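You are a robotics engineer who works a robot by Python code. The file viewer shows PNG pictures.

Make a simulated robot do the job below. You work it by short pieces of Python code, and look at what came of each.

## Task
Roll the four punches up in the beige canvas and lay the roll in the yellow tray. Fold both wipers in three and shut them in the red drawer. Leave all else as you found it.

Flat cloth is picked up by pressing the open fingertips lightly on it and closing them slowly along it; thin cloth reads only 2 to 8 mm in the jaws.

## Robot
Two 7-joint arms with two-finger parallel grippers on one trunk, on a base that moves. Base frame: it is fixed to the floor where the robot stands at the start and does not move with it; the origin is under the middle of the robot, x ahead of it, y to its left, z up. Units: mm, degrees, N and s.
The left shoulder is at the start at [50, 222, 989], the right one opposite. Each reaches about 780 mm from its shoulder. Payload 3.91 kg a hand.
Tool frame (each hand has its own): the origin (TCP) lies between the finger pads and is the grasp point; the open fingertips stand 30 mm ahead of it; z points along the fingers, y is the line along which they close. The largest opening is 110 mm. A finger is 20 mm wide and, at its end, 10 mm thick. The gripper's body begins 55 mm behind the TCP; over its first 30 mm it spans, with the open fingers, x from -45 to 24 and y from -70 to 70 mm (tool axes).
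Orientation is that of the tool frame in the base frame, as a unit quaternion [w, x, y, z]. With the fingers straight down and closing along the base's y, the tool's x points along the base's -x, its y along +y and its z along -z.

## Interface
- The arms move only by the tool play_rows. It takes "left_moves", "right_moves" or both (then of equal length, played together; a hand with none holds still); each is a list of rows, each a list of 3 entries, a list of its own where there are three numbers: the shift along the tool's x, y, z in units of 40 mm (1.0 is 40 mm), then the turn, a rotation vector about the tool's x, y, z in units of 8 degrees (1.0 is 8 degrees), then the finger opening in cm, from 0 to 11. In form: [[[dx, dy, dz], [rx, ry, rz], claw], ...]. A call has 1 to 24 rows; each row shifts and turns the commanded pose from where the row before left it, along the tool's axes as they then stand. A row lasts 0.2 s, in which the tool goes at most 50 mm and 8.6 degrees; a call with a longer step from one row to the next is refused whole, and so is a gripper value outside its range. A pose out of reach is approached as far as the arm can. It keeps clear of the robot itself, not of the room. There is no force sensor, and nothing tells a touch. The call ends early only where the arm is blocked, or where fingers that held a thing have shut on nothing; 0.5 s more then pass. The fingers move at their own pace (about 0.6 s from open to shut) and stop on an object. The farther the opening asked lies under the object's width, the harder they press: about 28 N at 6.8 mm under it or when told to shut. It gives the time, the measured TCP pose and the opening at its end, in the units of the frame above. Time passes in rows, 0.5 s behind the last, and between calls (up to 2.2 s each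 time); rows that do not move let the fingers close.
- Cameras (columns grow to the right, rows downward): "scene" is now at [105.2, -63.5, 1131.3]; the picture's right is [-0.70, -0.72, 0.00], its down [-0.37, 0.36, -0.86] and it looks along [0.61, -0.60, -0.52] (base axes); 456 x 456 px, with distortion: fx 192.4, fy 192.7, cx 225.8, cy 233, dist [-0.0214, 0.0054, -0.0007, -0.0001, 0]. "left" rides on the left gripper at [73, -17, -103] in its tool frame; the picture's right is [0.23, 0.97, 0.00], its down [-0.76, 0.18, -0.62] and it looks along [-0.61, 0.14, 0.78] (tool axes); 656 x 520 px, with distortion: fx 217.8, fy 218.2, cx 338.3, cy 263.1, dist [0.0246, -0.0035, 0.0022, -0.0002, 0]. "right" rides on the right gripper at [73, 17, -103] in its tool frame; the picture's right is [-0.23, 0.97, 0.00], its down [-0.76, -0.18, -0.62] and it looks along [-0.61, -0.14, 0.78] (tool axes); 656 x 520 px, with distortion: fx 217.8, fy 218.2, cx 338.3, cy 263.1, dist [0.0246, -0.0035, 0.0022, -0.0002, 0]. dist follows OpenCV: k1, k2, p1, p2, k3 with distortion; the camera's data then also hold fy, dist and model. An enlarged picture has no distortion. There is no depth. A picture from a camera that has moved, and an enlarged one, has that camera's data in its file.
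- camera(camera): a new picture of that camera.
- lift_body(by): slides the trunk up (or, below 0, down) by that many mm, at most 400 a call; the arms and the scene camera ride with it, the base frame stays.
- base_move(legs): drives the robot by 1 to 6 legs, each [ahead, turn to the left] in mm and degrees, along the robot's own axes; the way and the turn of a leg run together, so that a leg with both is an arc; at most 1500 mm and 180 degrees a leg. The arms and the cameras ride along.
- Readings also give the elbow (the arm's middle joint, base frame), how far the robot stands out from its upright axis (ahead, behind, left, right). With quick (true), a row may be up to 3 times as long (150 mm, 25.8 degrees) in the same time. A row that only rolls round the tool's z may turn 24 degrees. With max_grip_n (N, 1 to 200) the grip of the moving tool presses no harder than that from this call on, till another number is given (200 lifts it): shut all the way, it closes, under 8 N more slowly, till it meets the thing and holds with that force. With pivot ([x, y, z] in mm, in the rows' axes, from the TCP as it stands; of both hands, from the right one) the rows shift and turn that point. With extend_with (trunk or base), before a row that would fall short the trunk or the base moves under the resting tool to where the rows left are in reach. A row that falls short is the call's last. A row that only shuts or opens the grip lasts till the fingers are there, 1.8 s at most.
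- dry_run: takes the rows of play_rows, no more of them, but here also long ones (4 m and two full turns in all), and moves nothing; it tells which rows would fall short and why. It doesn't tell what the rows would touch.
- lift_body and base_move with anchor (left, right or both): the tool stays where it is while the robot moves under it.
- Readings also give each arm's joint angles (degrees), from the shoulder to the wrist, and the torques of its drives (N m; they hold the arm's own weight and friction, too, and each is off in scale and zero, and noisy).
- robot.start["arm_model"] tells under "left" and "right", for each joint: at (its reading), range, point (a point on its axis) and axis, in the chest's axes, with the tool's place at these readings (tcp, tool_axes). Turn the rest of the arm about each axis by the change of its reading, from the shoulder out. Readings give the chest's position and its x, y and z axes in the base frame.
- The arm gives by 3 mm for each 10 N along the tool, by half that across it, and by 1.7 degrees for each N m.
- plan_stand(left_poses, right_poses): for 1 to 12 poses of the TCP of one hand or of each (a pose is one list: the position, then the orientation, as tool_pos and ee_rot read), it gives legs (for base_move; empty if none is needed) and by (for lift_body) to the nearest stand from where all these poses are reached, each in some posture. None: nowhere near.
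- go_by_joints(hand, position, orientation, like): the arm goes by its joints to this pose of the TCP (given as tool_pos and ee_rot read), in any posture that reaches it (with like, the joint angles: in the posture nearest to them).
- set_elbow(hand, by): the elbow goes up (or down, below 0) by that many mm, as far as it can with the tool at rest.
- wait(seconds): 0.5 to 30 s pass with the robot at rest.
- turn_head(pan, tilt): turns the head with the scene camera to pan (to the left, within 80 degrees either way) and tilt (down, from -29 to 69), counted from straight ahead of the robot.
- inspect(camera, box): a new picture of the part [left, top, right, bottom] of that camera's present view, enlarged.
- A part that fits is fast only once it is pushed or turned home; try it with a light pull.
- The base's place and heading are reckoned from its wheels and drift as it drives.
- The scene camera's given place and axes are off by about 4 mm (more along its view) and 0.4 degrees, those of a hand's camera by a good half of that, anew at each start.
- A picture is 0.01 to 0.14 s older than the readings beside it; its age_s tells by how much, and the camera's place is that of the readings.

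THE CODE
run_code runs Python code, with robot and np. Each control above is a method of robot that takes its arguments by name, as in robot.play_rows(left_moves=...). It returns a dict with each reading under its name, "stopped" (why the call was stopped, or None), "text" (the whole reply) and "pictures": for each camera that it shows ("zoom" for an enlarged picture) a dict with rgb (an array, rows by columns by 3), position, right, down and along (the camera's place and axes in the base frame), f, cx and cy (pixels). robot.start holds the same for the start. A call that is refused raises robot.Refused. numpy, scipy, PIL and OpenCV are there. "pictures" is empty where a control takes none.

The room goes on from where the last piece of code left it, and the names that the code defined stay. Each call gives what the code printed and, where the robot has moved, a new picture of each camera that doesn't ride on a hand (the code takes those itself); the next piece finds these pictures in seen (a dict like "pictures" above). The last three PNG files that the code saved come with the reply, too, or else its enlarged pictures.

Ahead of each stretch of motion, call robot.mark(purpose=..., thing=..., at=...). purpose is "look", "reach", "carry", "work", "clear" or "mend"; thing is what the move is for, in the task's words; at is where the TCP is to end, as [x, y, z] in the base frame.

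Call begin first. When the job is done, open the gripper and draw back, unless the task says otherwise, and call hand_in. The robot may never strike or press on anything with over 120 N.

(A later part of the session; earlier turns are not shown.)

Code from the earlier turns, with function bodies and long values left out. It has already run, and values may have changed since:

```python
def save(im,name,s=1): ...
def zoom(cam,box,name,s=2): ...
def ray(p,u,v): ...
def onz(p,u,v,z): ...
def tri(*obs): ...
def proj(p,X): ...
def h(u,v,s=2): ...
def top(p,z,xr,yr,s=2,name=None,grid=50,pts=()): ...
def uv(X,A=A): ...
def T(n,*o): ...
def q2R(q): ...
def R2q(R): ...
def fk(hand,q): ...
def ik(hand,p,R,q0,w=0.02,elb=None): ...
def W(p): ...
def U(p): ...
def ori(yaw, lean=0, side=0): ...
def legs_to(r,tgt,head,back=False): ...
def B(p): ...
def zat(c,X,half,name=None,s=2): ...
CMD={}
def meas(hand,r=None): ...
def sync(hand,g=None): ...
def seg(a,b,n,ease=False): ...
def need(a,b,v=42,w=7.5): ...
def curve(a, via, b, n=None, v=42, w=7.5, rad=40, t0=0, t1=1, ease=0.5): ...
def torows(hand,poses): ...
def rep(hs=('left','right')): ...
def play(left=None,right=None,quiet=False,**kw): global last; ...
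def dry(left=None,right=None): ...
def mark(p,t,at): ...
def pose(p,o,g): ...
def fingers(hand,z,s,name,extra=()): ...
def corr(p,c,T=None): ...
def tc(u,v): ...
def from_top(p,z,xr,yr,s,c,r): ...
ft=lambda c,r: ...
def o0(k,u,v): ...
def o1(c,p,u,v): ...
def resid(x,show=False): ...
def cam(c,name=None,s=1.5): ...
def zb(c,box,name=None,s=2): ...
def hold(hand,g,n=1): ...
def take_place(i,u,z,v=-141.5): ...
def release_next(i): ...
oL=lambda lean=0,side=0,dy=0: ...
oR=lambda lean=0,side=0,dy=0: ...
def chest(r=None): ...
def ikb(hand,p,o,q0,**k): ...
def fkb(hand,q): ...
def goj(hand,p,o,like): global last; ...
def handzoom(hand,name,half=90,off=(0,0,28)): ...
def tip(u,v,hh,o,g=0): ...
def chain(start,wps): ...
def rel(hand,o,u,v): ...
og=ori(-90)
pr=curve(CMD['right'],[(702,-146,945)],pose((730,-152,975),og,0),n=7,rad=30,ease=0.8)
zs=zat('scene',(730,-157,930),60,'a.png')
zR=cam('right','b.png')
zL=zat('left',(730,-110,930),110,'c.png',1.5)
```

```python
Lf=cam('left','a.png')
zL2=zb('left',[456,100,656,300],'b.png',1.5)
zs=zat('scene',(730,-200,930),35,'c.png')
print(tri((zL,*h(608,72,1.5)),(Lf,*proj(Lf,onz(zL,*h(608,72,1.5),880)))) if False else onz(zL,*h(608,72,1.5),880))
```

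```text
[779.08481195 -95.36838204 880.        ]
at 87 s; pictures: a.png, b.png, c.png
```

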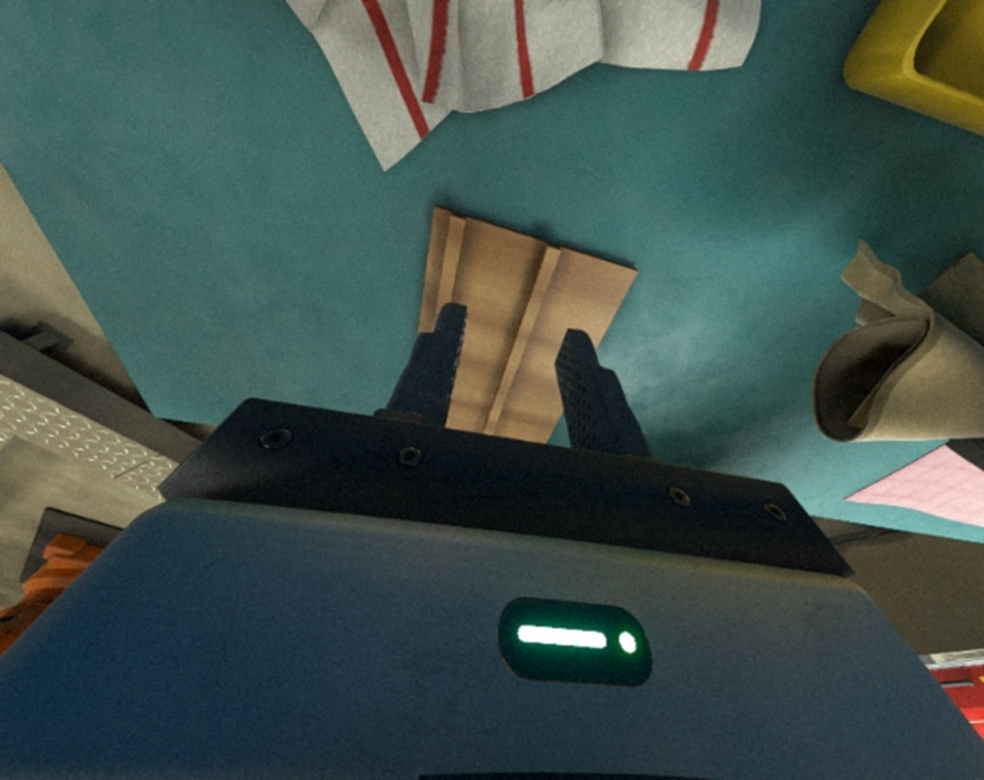

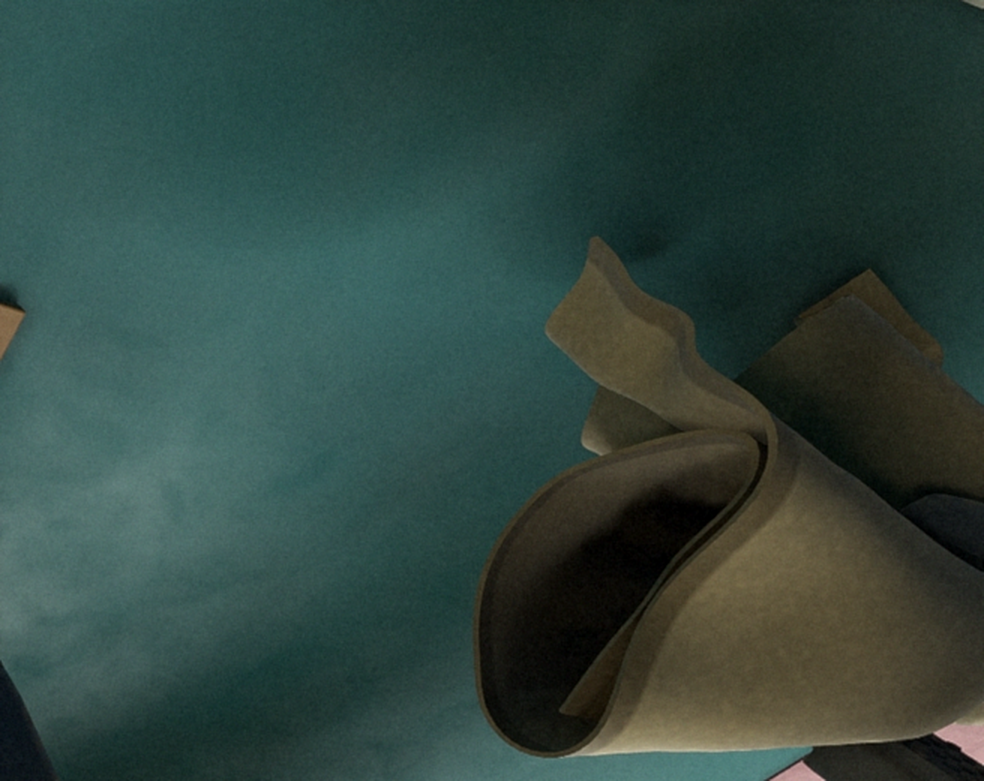

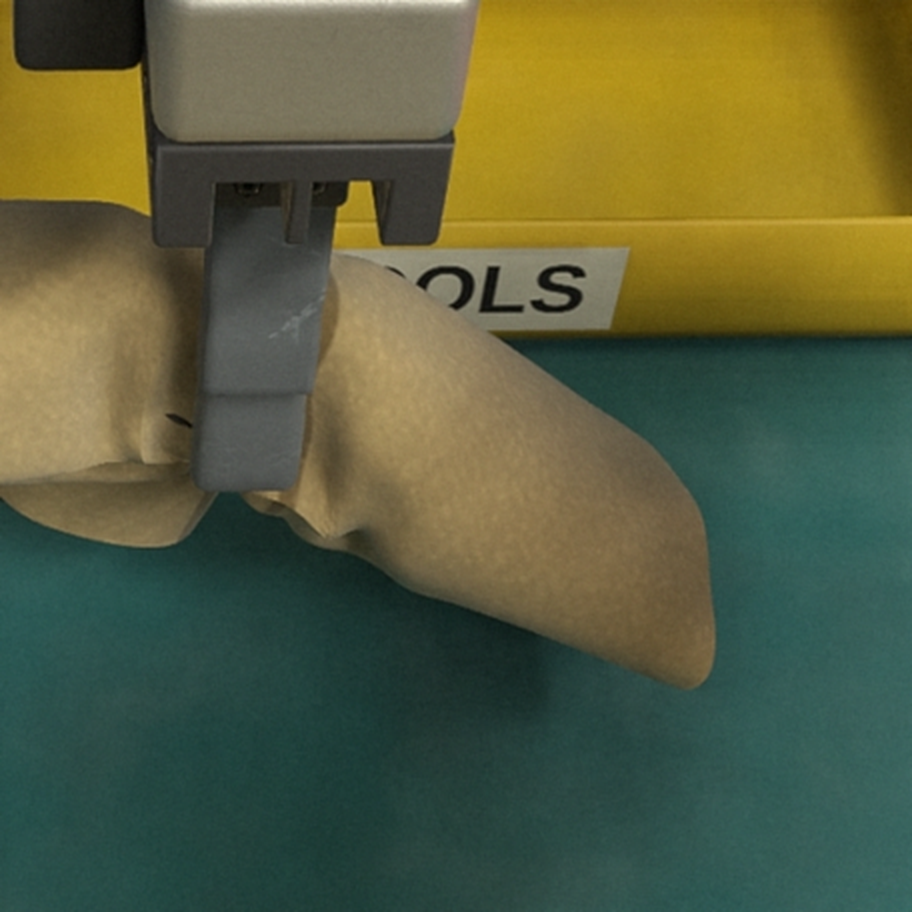

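```python
rep()
zs=zat('scene',(850,-190,900),70,'a.png')
top(zs,899,(800,1020),(-390,0),2.3,'b.png',grid=20)
key=[(790,-172,104,10,2),(850,-192,104,20,2),(884,-198,98,25,1),(892,-200,70,27,2),(914,-200,42,28,2),(932,-200,20,28,2),(935,-200,14,28,1)]
pr=chain(CMD['right'],[(tip(u,v,hh,ori(-90,le)),n) for (u,v,hh,le,n) in key])
print(max(np.linalg.norm(r_[0])*40 for r_ in torows('right',pr)))
dry(right=pr)
```

```text
left at [ 714.5  120.7 1009.1] err [-0.5  0.7 -0.9] [-0.2  0.3  0.2] w 42.8 q [106.6, 45.1, -111.3, 94.5, -78.6, 80.0, 46.6] tq [10.97, -0.91, 5.78, -0.77, 0.07, 0.03, 0.02] elb [ 505.  314. 1246.]
right at [ 729.9 -152.2  975.3] err [-0.1 -0.2  0.3] [ 0.1  0.1 -0. ] w 29.8 q [90.5, 17.0, -95.2, 79.2, 91.6, -85.1, -28.1] tq [18.15, -0.08, 7.11, 0.03, 0.04, 0.01, -0.05] elb [ 578. -396. 1190.]
t 84.5 chest [ 238.2 -105.2 1188.8] stopped None
32.900576317413204
12 rows: every row is in reach
at 87 s; pictures: scene, a.png, b.png
```

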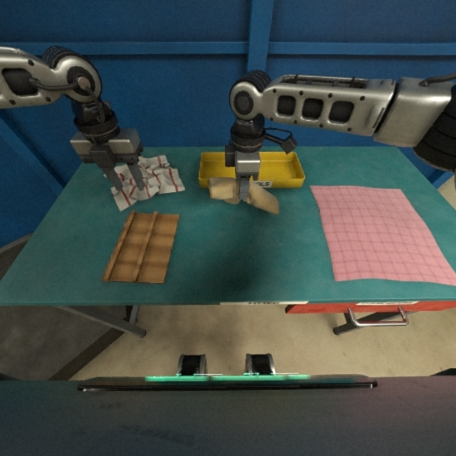

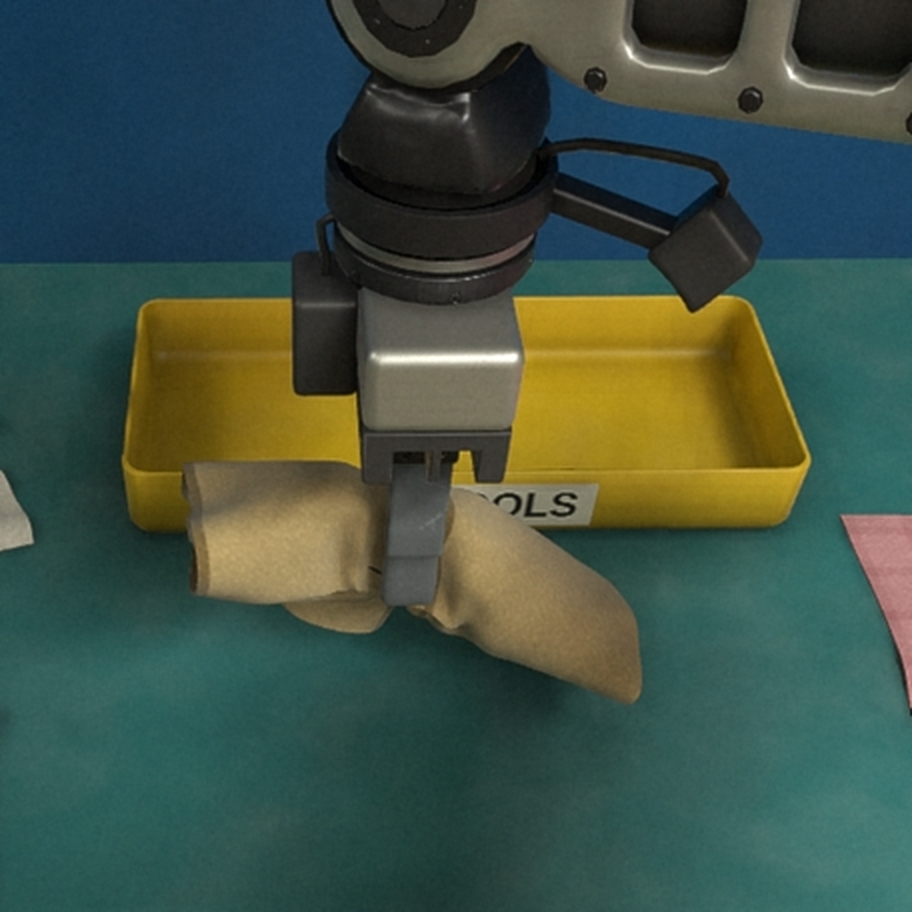

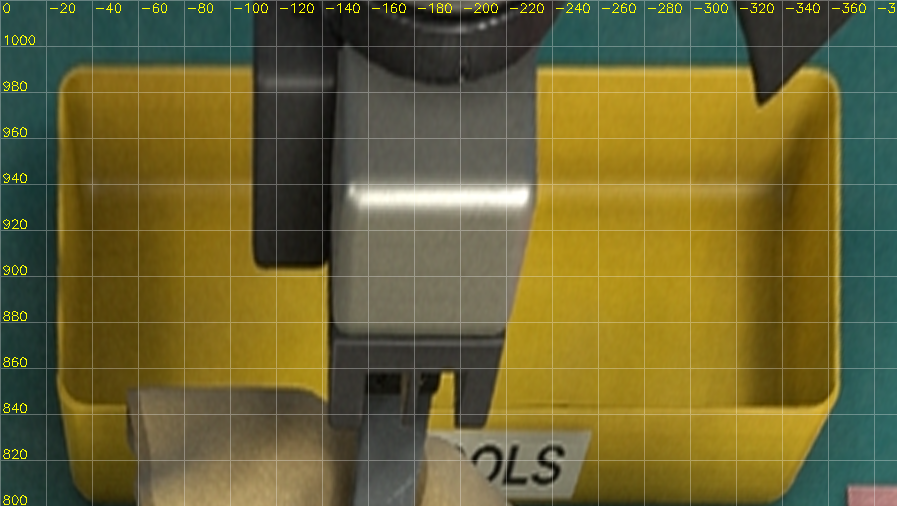

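```python
key=[(765,-165,108,7,6,2),(835,-188,122,18,10,3),(884,-198,116,26,9,2),(894,-200,78,29,6,2),(914,-200,47,30,3,2),(934,-200,23,30,0,2),(939,-200,17,30,0,1)]
pr=chain(CMD['right'],[(tip(u,v,hh,ori(-90,le,sd)),n) for (u,v,hh,le,sd,n) in key])
t=robot.dry_run(right_moves=torows('right',pr))['text'];print(t)
if 'every row' in t:
    mark('carry','roll',pr[-1][0])
    play(right=pr)
    zs=zat('scene',(915,-190,880),65,'a.png')
    zR=cam('right','b.png')
    zL=zat('left',(915,-130,880),110,'c.png',1.5)
```

```text
every row is in reach
right at [ 923.  -199.2  906. ] err [-1.   0.8  1.7] [-0.2 -0.1  0.2] w 29.8 q [80.4, 4.5, -99.1, 36.5, 72.2, -52.2, -49.0] tq [18.6, -0.13, 3.32, -1.37, -0.52, 0.62, -0.06] elb [ 580. -332. 1137.]
t 90.3 chest [ 237.7 -105.1 1190.1] stopped None
Traceback (most recent call last):
  File "code46", line 9, in <module>
    zL=zat('left',(915,-130,880),110,'c.png',1.5)
  File "code13", line 18, in zat
    return zb(c,[u-half,v-hy,u+half,v+hy],name,s)
  File "code20", line 6, in zb
    z=corr(B(robot.inspect(camera=c,box=[int(round(b)) for b in box])['pictures']['zoom']),CAL[c])
                                             ~~~~~^^^
ValueError: cannot convert float NaN to integer
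at 90 s; pictures: scene, a.png, b.png
```

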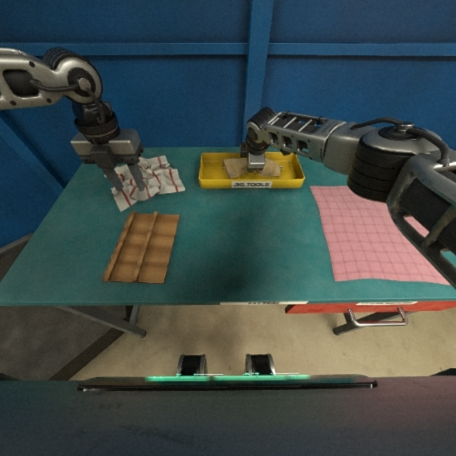

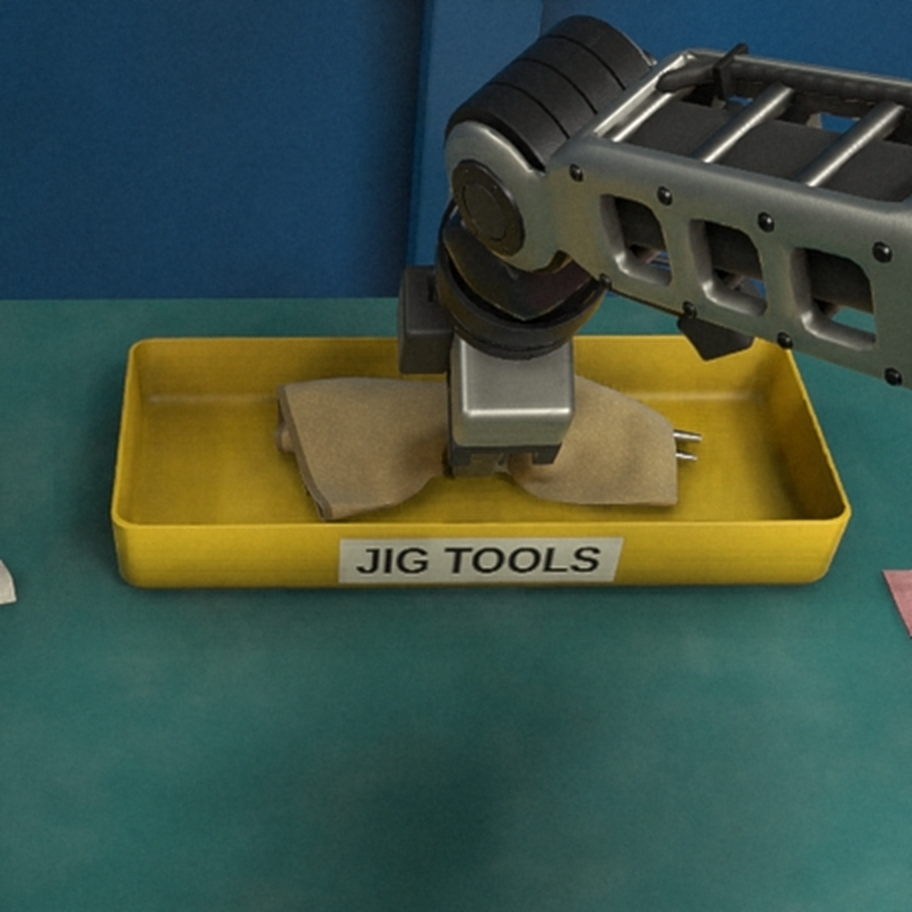

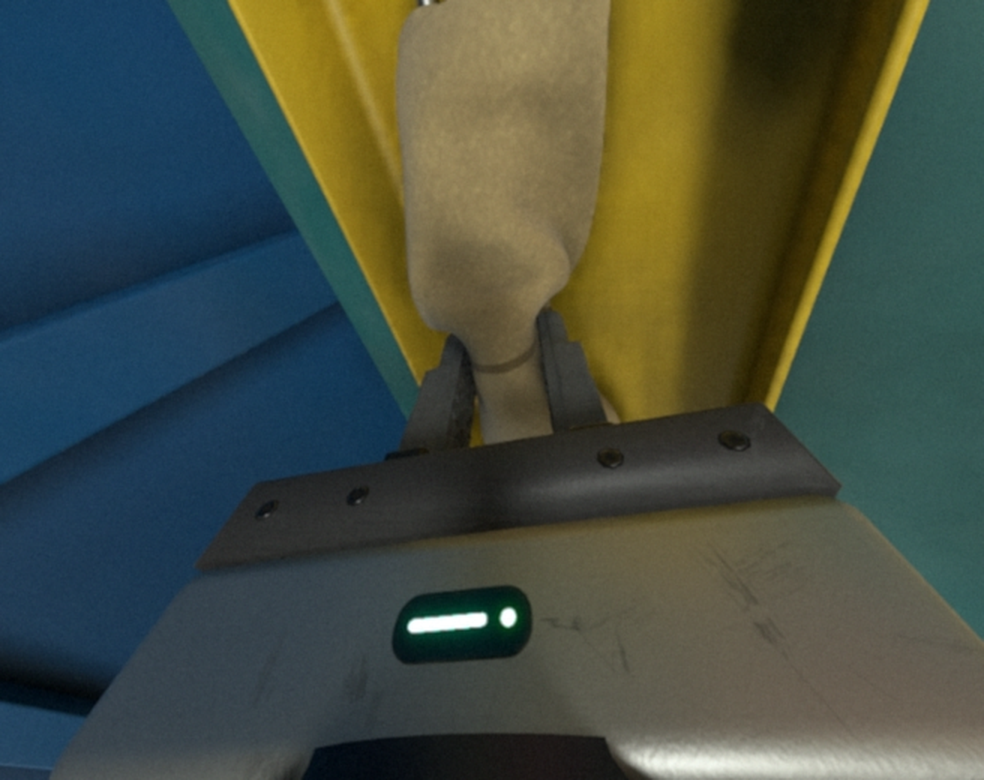

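```python
zs=zat('scene',(930,-310,875),20,'a.png')
zs2=zat('scene',(930,-115,875),20,'b.png')
zR=zb('right',[200,0,460,200],'c.png',1.5)
```

```text
at 90 s; pictures: a.png, b.png, c.png
```

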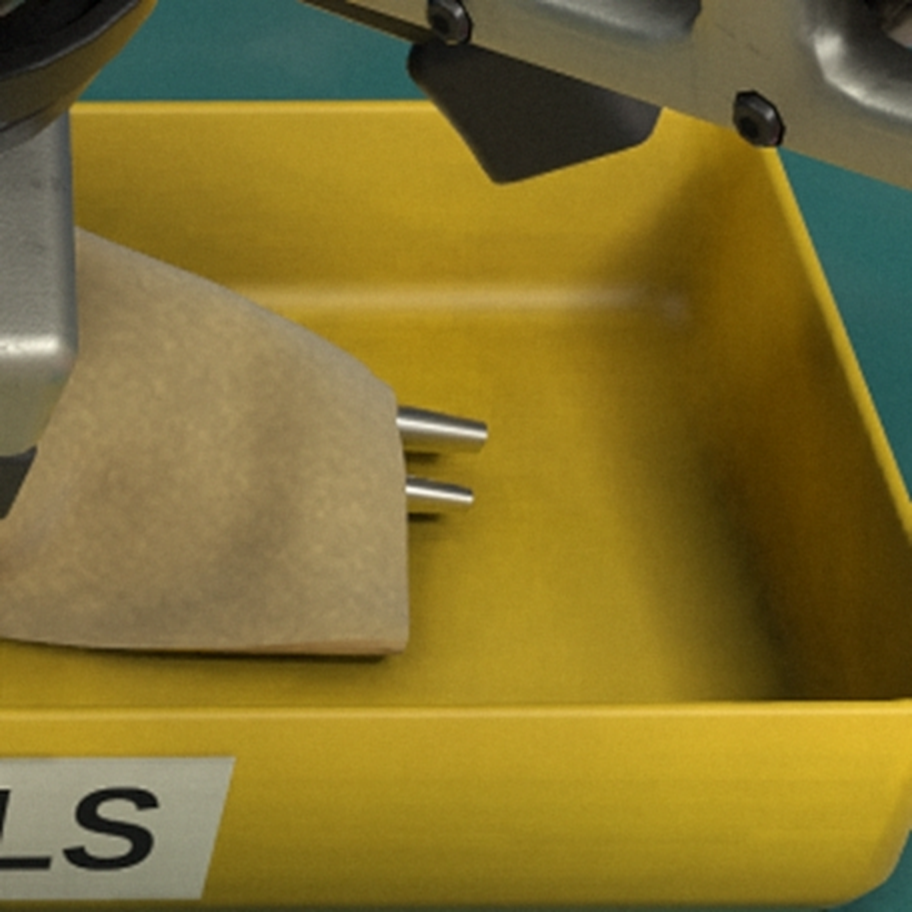

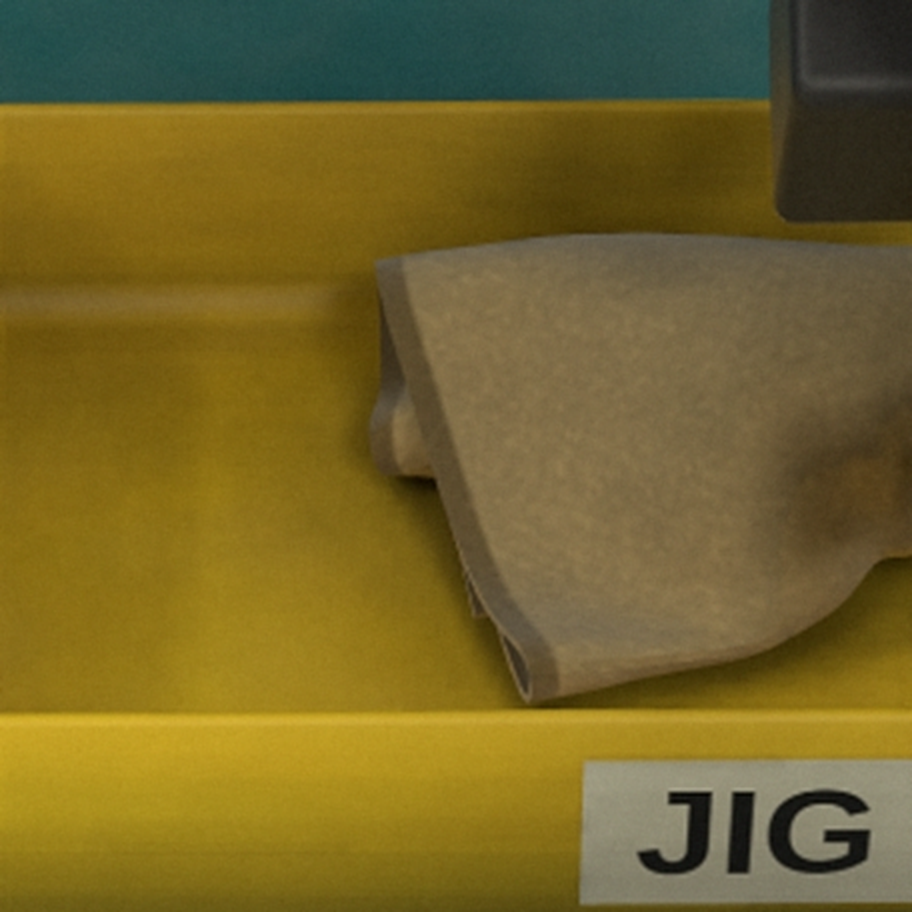

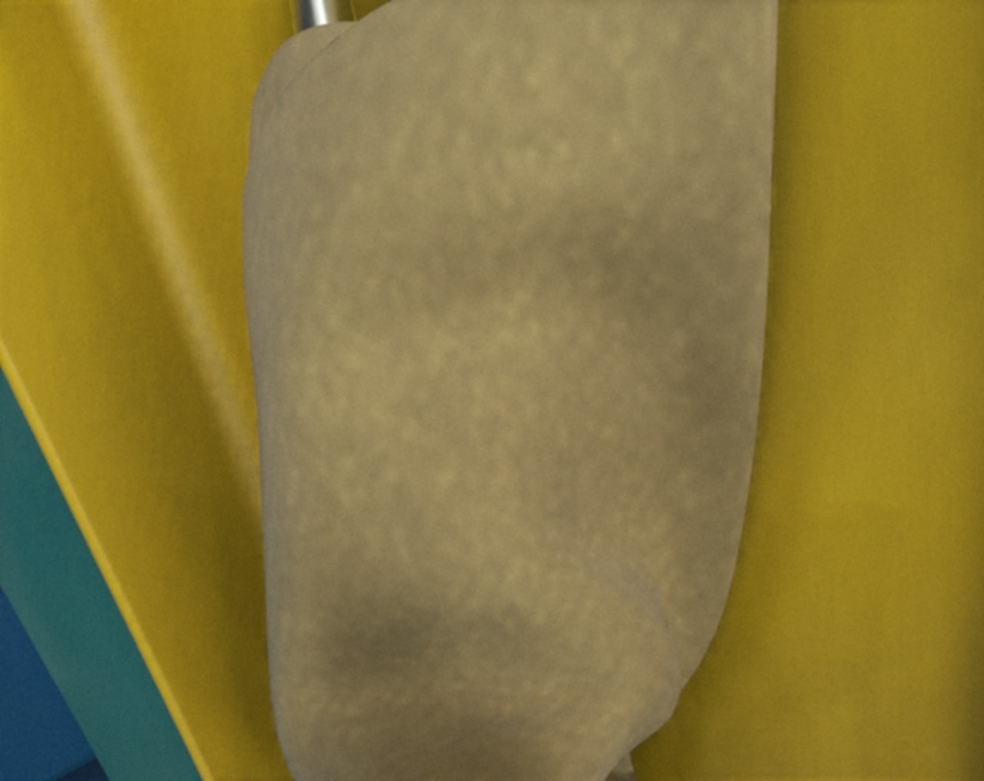

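```python
o=ori(-90,30);p=CMD['right'][0]+[0,0,1.5]
far=np.array([np.cos(np.radians(30)),0,np.sin(np.radians(30))]);ax=o.apply([0,0,1])
pr=[pose(p+far*3,o,37),pose(p+far*8,o,47),pose(p+far*8,o,48)]
pr+=curve(pr[-1],[p+far*8-ax*65],tip(925,-322,72,ori(-90,24),30),n=8,rad=30,t0=.45)
dry(right=pr)
mark('clear','roll',pr[-1][0])
play(right=pr)
zs=zat('scene',(915,-190,880),60,'a.png')
zR=cam('right','b.png')
zs2=zat('scene',(930,-310,875),22,'c.png')
```

```text
11 rows: every row is in reach
right at [ 912.2 -322.2  960.9] err [-0.6 -0.2  0.2] [ 0.1 -0.   0.2] w 30.1 q [86.4, 23.0, -95.1, 48.4, 80.7, -61.3, -61.5] tq [17.8, 0.35, 4.32, -0.06, -0.17, 0.43, 0.0] elb [ 567. -427. 1169.]
t 93.2 chest [ 237.7 -105.2 1188.6] stopped None
at 93 s; pictures: scene, a.png, b.png, c.png
```

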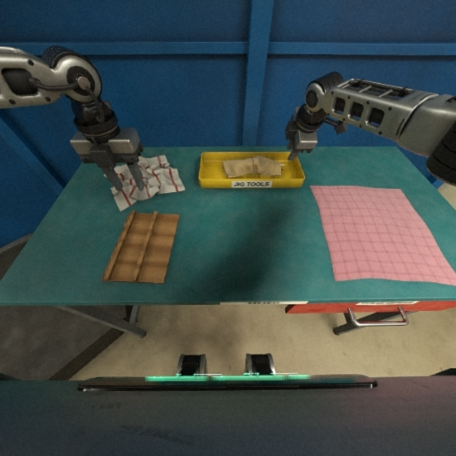

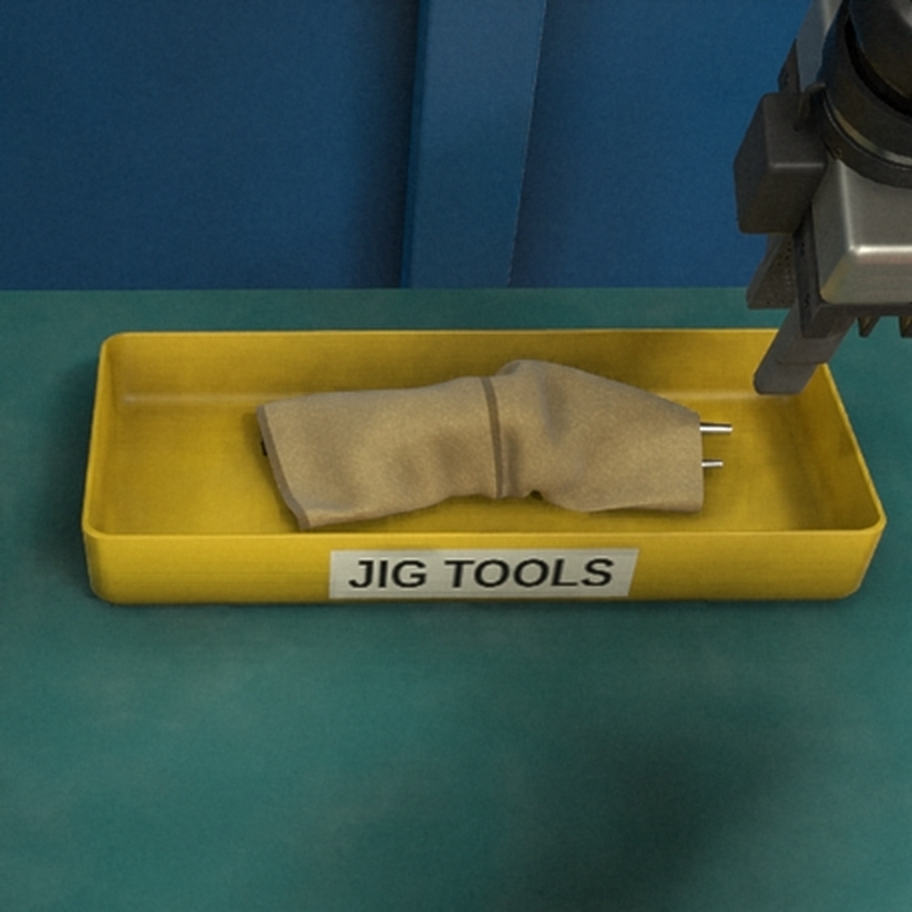

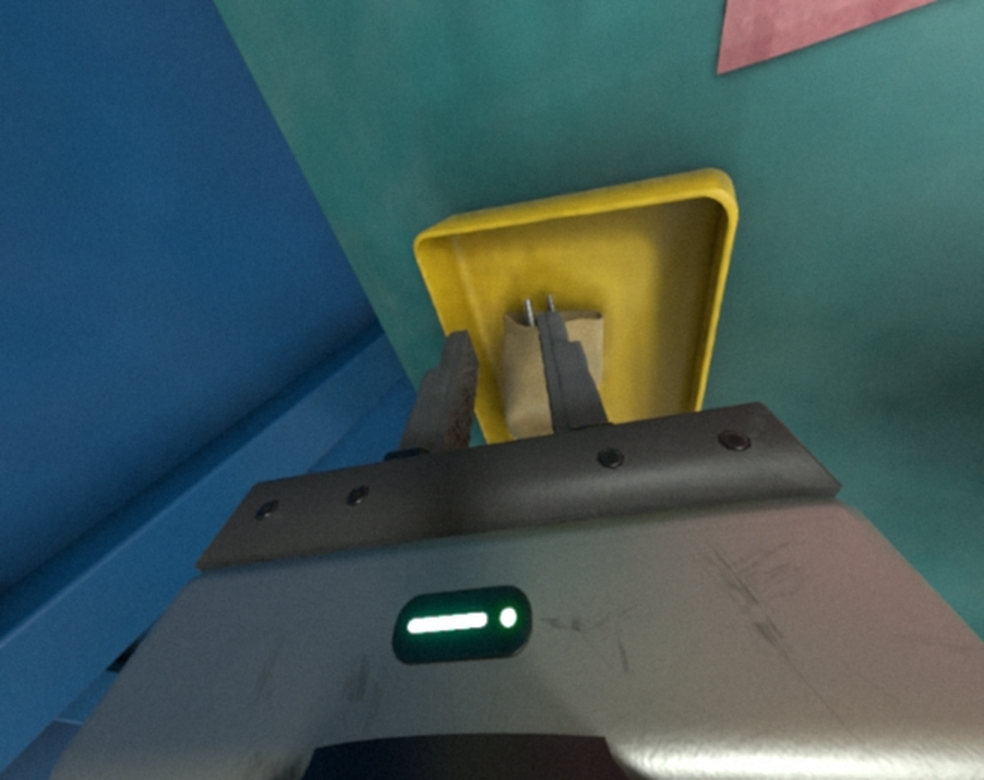

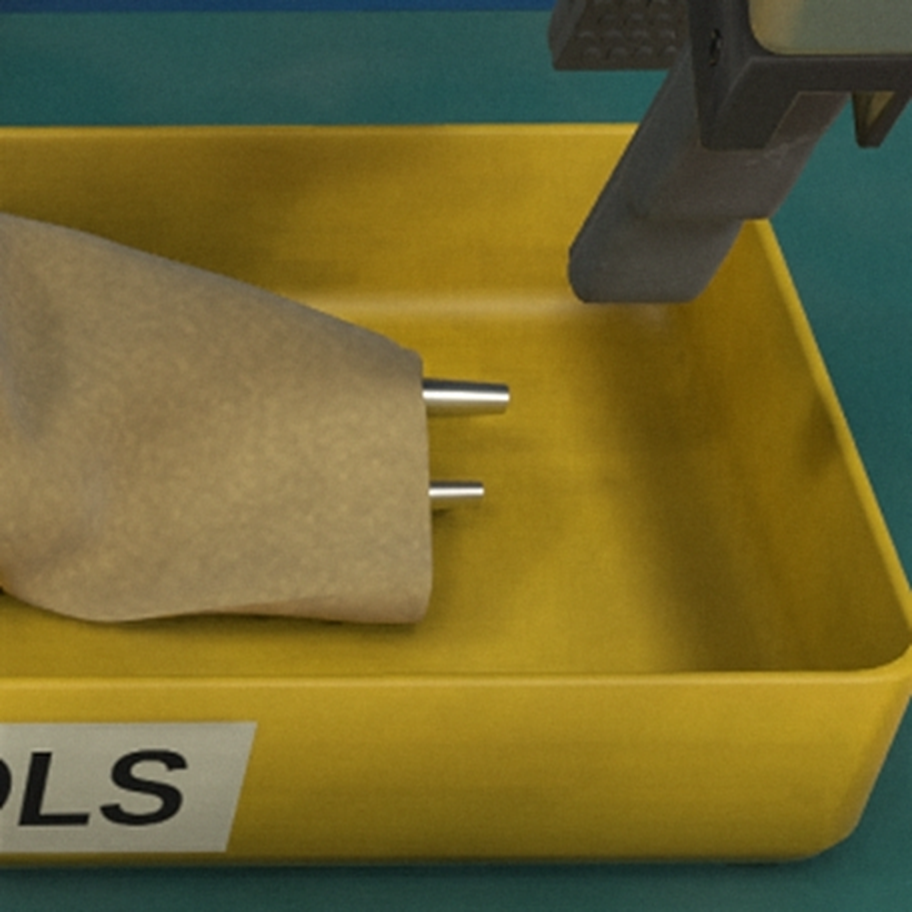

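```python
zR=zb('right',[310,170,430,265],'a.png',1.5)
zs3=zat('scene',(925,-200,880),22,'b.png')
zs4=zat('scene',(925,-110,880),18,'c.png')
```

```text
at 93 s; pictures: a.png, b.png, c.png
```

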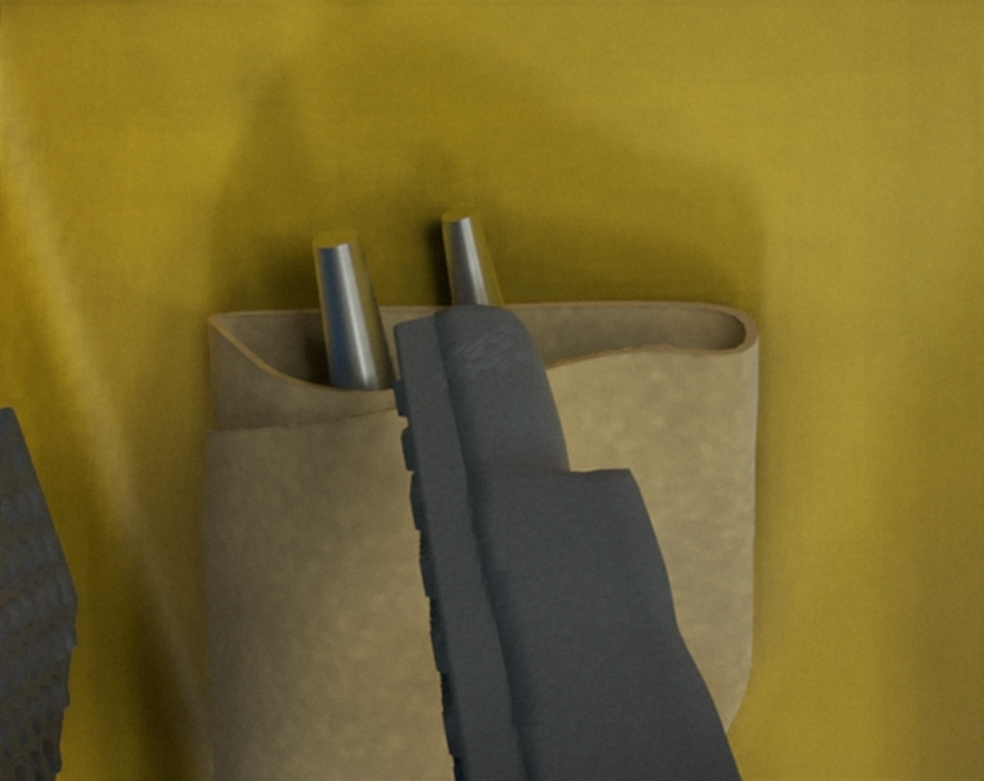

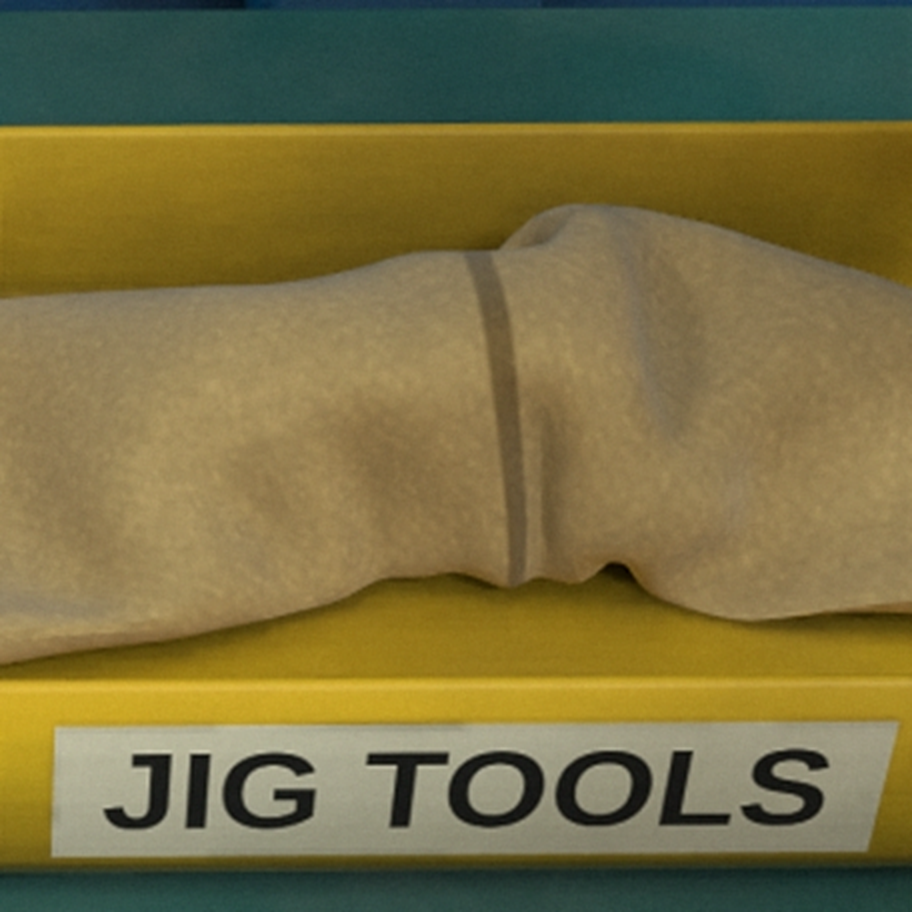

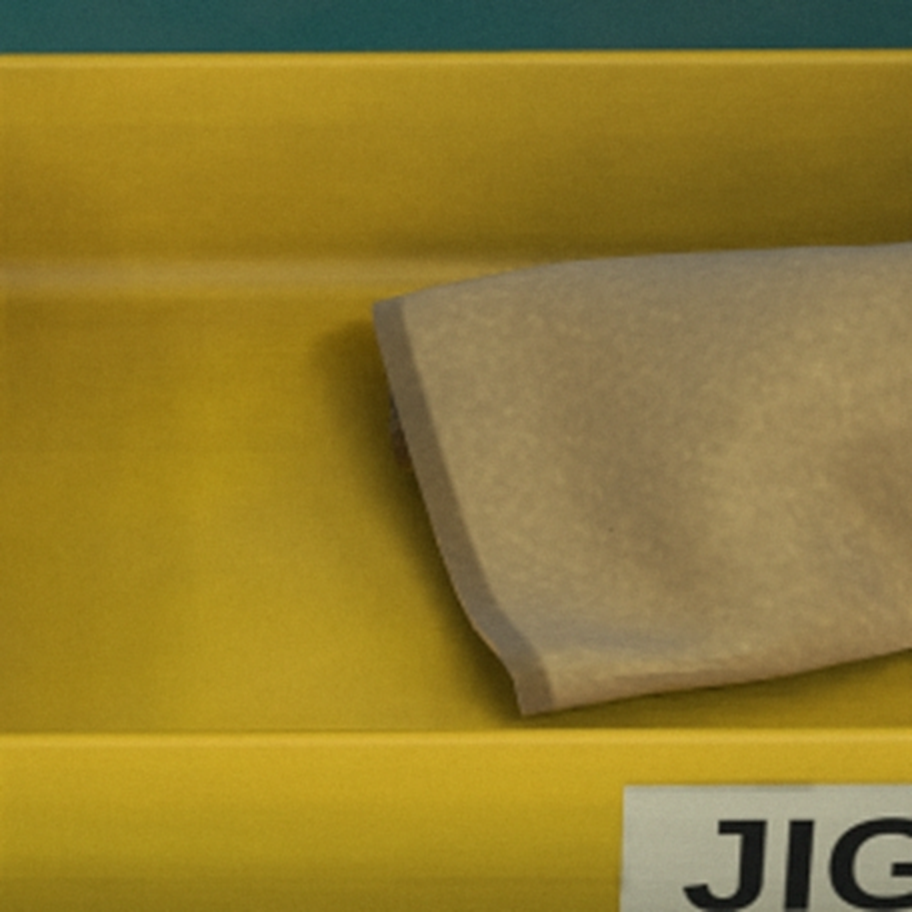

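```python
print('far tip',tri((zs2,*h(509,397)),(zR,*h(334,238,1.5))))
print('near tip',tri((zs2,*h(484,491)),(zR,*h(458,215,1.5))))
print('far at mouth',tri((zs2,*h(424,396)),(zR,*h(355,345,1.5))))
print('mouth near',tri((zs2,*h(428,615)),(zR,*h(757,330,1.5))))
print('mouth far',tri((zs2,*h(420,355)),(zR,*h(211,318,1.5))))
top(zs,875,(840,1000),(-370,-20),2.7,'a.png',grid=20)
```

```text
far tip (array([ 933.1, -318.7,  884.3]), [0.5, 0.5])
near tip (array([ 923.7, -315.5,  872.5]), [0.6, 0.6])
far at mouth (array([ 934.4, -305. ,  883.1]), [0.2, 0.2])
mouth near (array([ 892.7, -300.6,  871.1]), [0.7, 0.7])
mouth far (array([ 952.4, -307.8,  879.7]), [1.0, 1.0])
at 93 s; pictures: a.png
```

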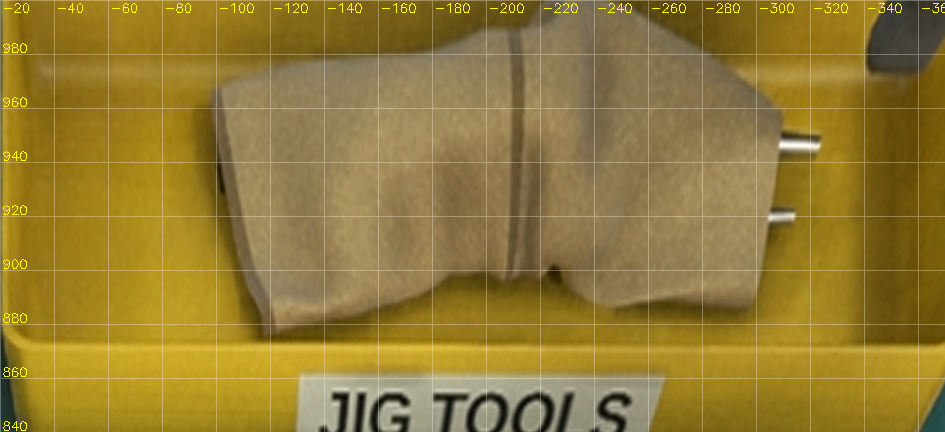

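```python
o=ori(-90,24)
mark('mend','punches',tip(933,-308,7,o)[0])
pr=curve(CMD['right'],[tip(922,-335,45,o)[0]],tip(933,-335,7.5,o,0),n=5,rad=15,t1=.5)
pr+=seg(pr[-1],tip(933,-308,7.5,o,0),4)
dry(right=pr)
play(right=pr)
zs2=zat('scene',(930,-270,880),28,'a.png')
zR=zb('right',[260,140,440,285],'b.png',1.5)
```

```text
9 rows: every row is in reach
right at [ 920.3 -308.8  896.6] err [-0.5 -0.8  0.4] [-0.  -0.   0.2] w 0.0 q [79.7, 15.7, -95.9, 36.2, 81.0, -54.6, -65.2] tq [18.06, -1.15, 3.33, -0.28, -0.07, 0.44, -0.01] elb [ 574. -390. 1135.]
t 95.4 chest [ 237.8 -105.1 1189.8] stopped None
at 95 s; pictures: scene, a.png, b.png
```

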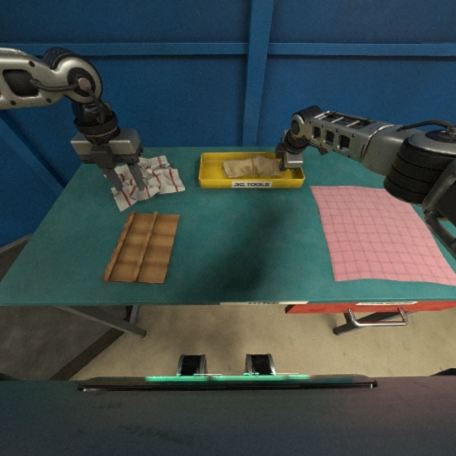

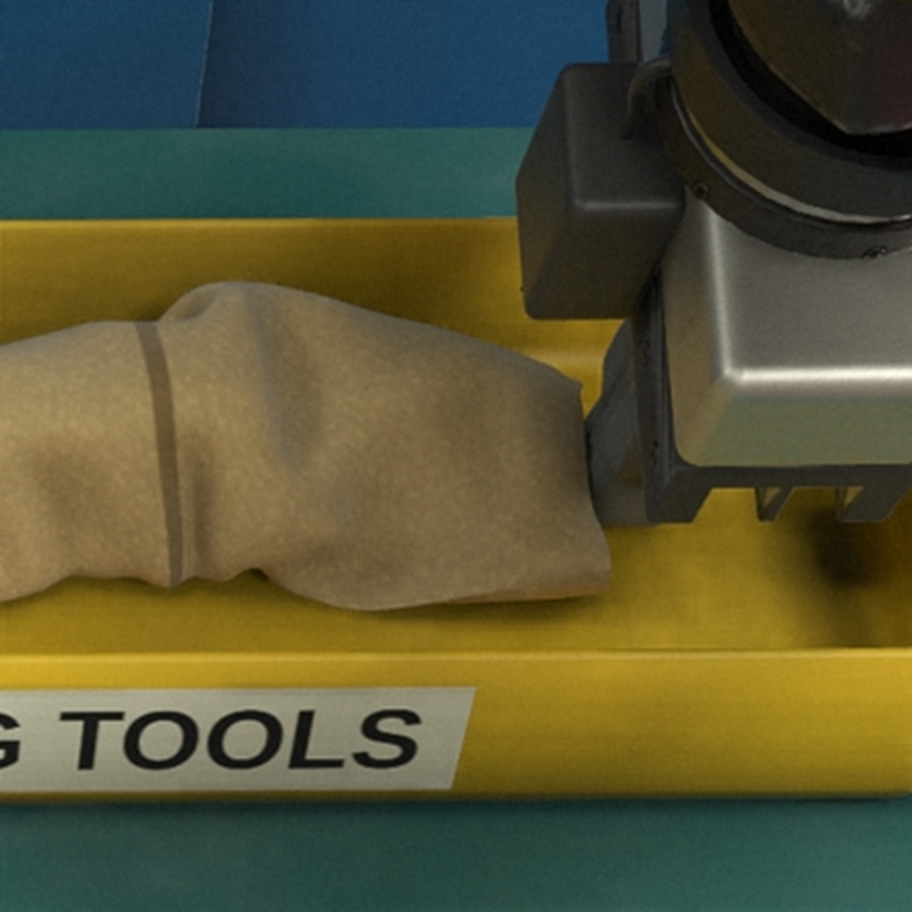

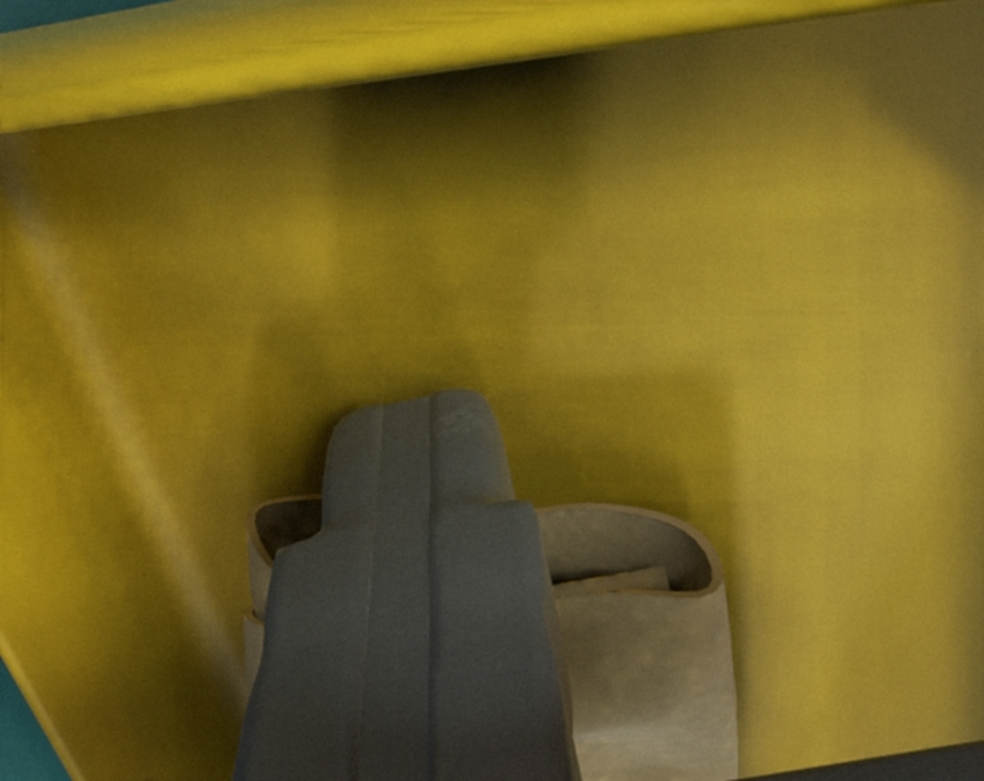

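```python
zs=zat('scene',(915,-190,880),60)
top(zs,875,(840,1000),(-370,-20),2.7,'a.png',grid=20)
```

```text
at 95 s; pictures: a.png
```

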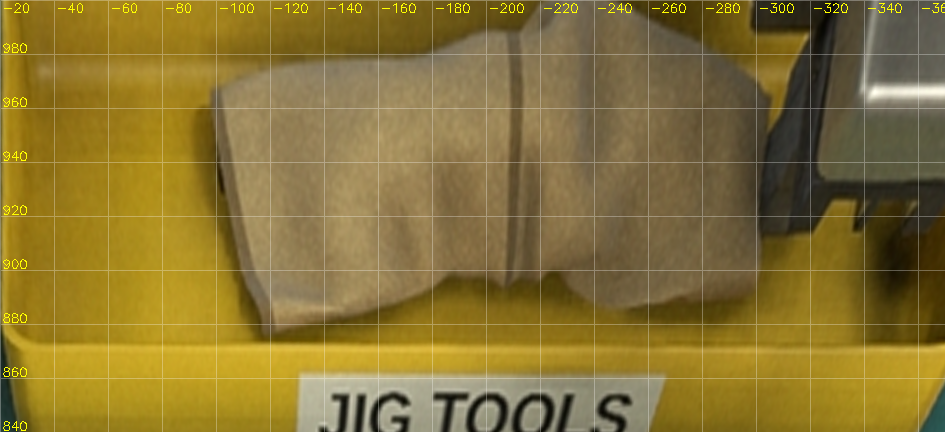

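```python
pr=seg(CMD['right'],tip(933,-297,7.5,o,0),2)+hold('right',0,0)
mark('mend','punches',pr[-1][0])
play(right=pr,quiet=True)
zs2=zat('scene',(930,-270,880),28,'c.png')
mark('clear','punches',tip(905,-335,75,o)[0])
pr=curve(CMD['right'],[tip(933,-330,9,o)[0]],tip(905,-335,75,o,0),n=6,rad=18)
play(right=pr)
zs=zat('scene',(915,-190,880),60,'a.png')
zR=zb('right',[280,160,450,300],'b.png',1.5)
```

```text
right at [ 892.2 -335.6  964.1] err [-0.6 -0.6  0.4] [ 0.1 -0.1  0.2] w 0.0 q [88.2, 29.3, -97.8, 58.6, 80.4, -60.9, -57.0] tq [16.57, -0.4, 4.7, -1.01, -0.1, 0.34, -0.07] elb [ 555. -457. 1178.]
t 97.9 chest [ 237.8 -105.  1189. ] stopped None
at 98 s; pictures: scene, c.png, a.png, b.png
```

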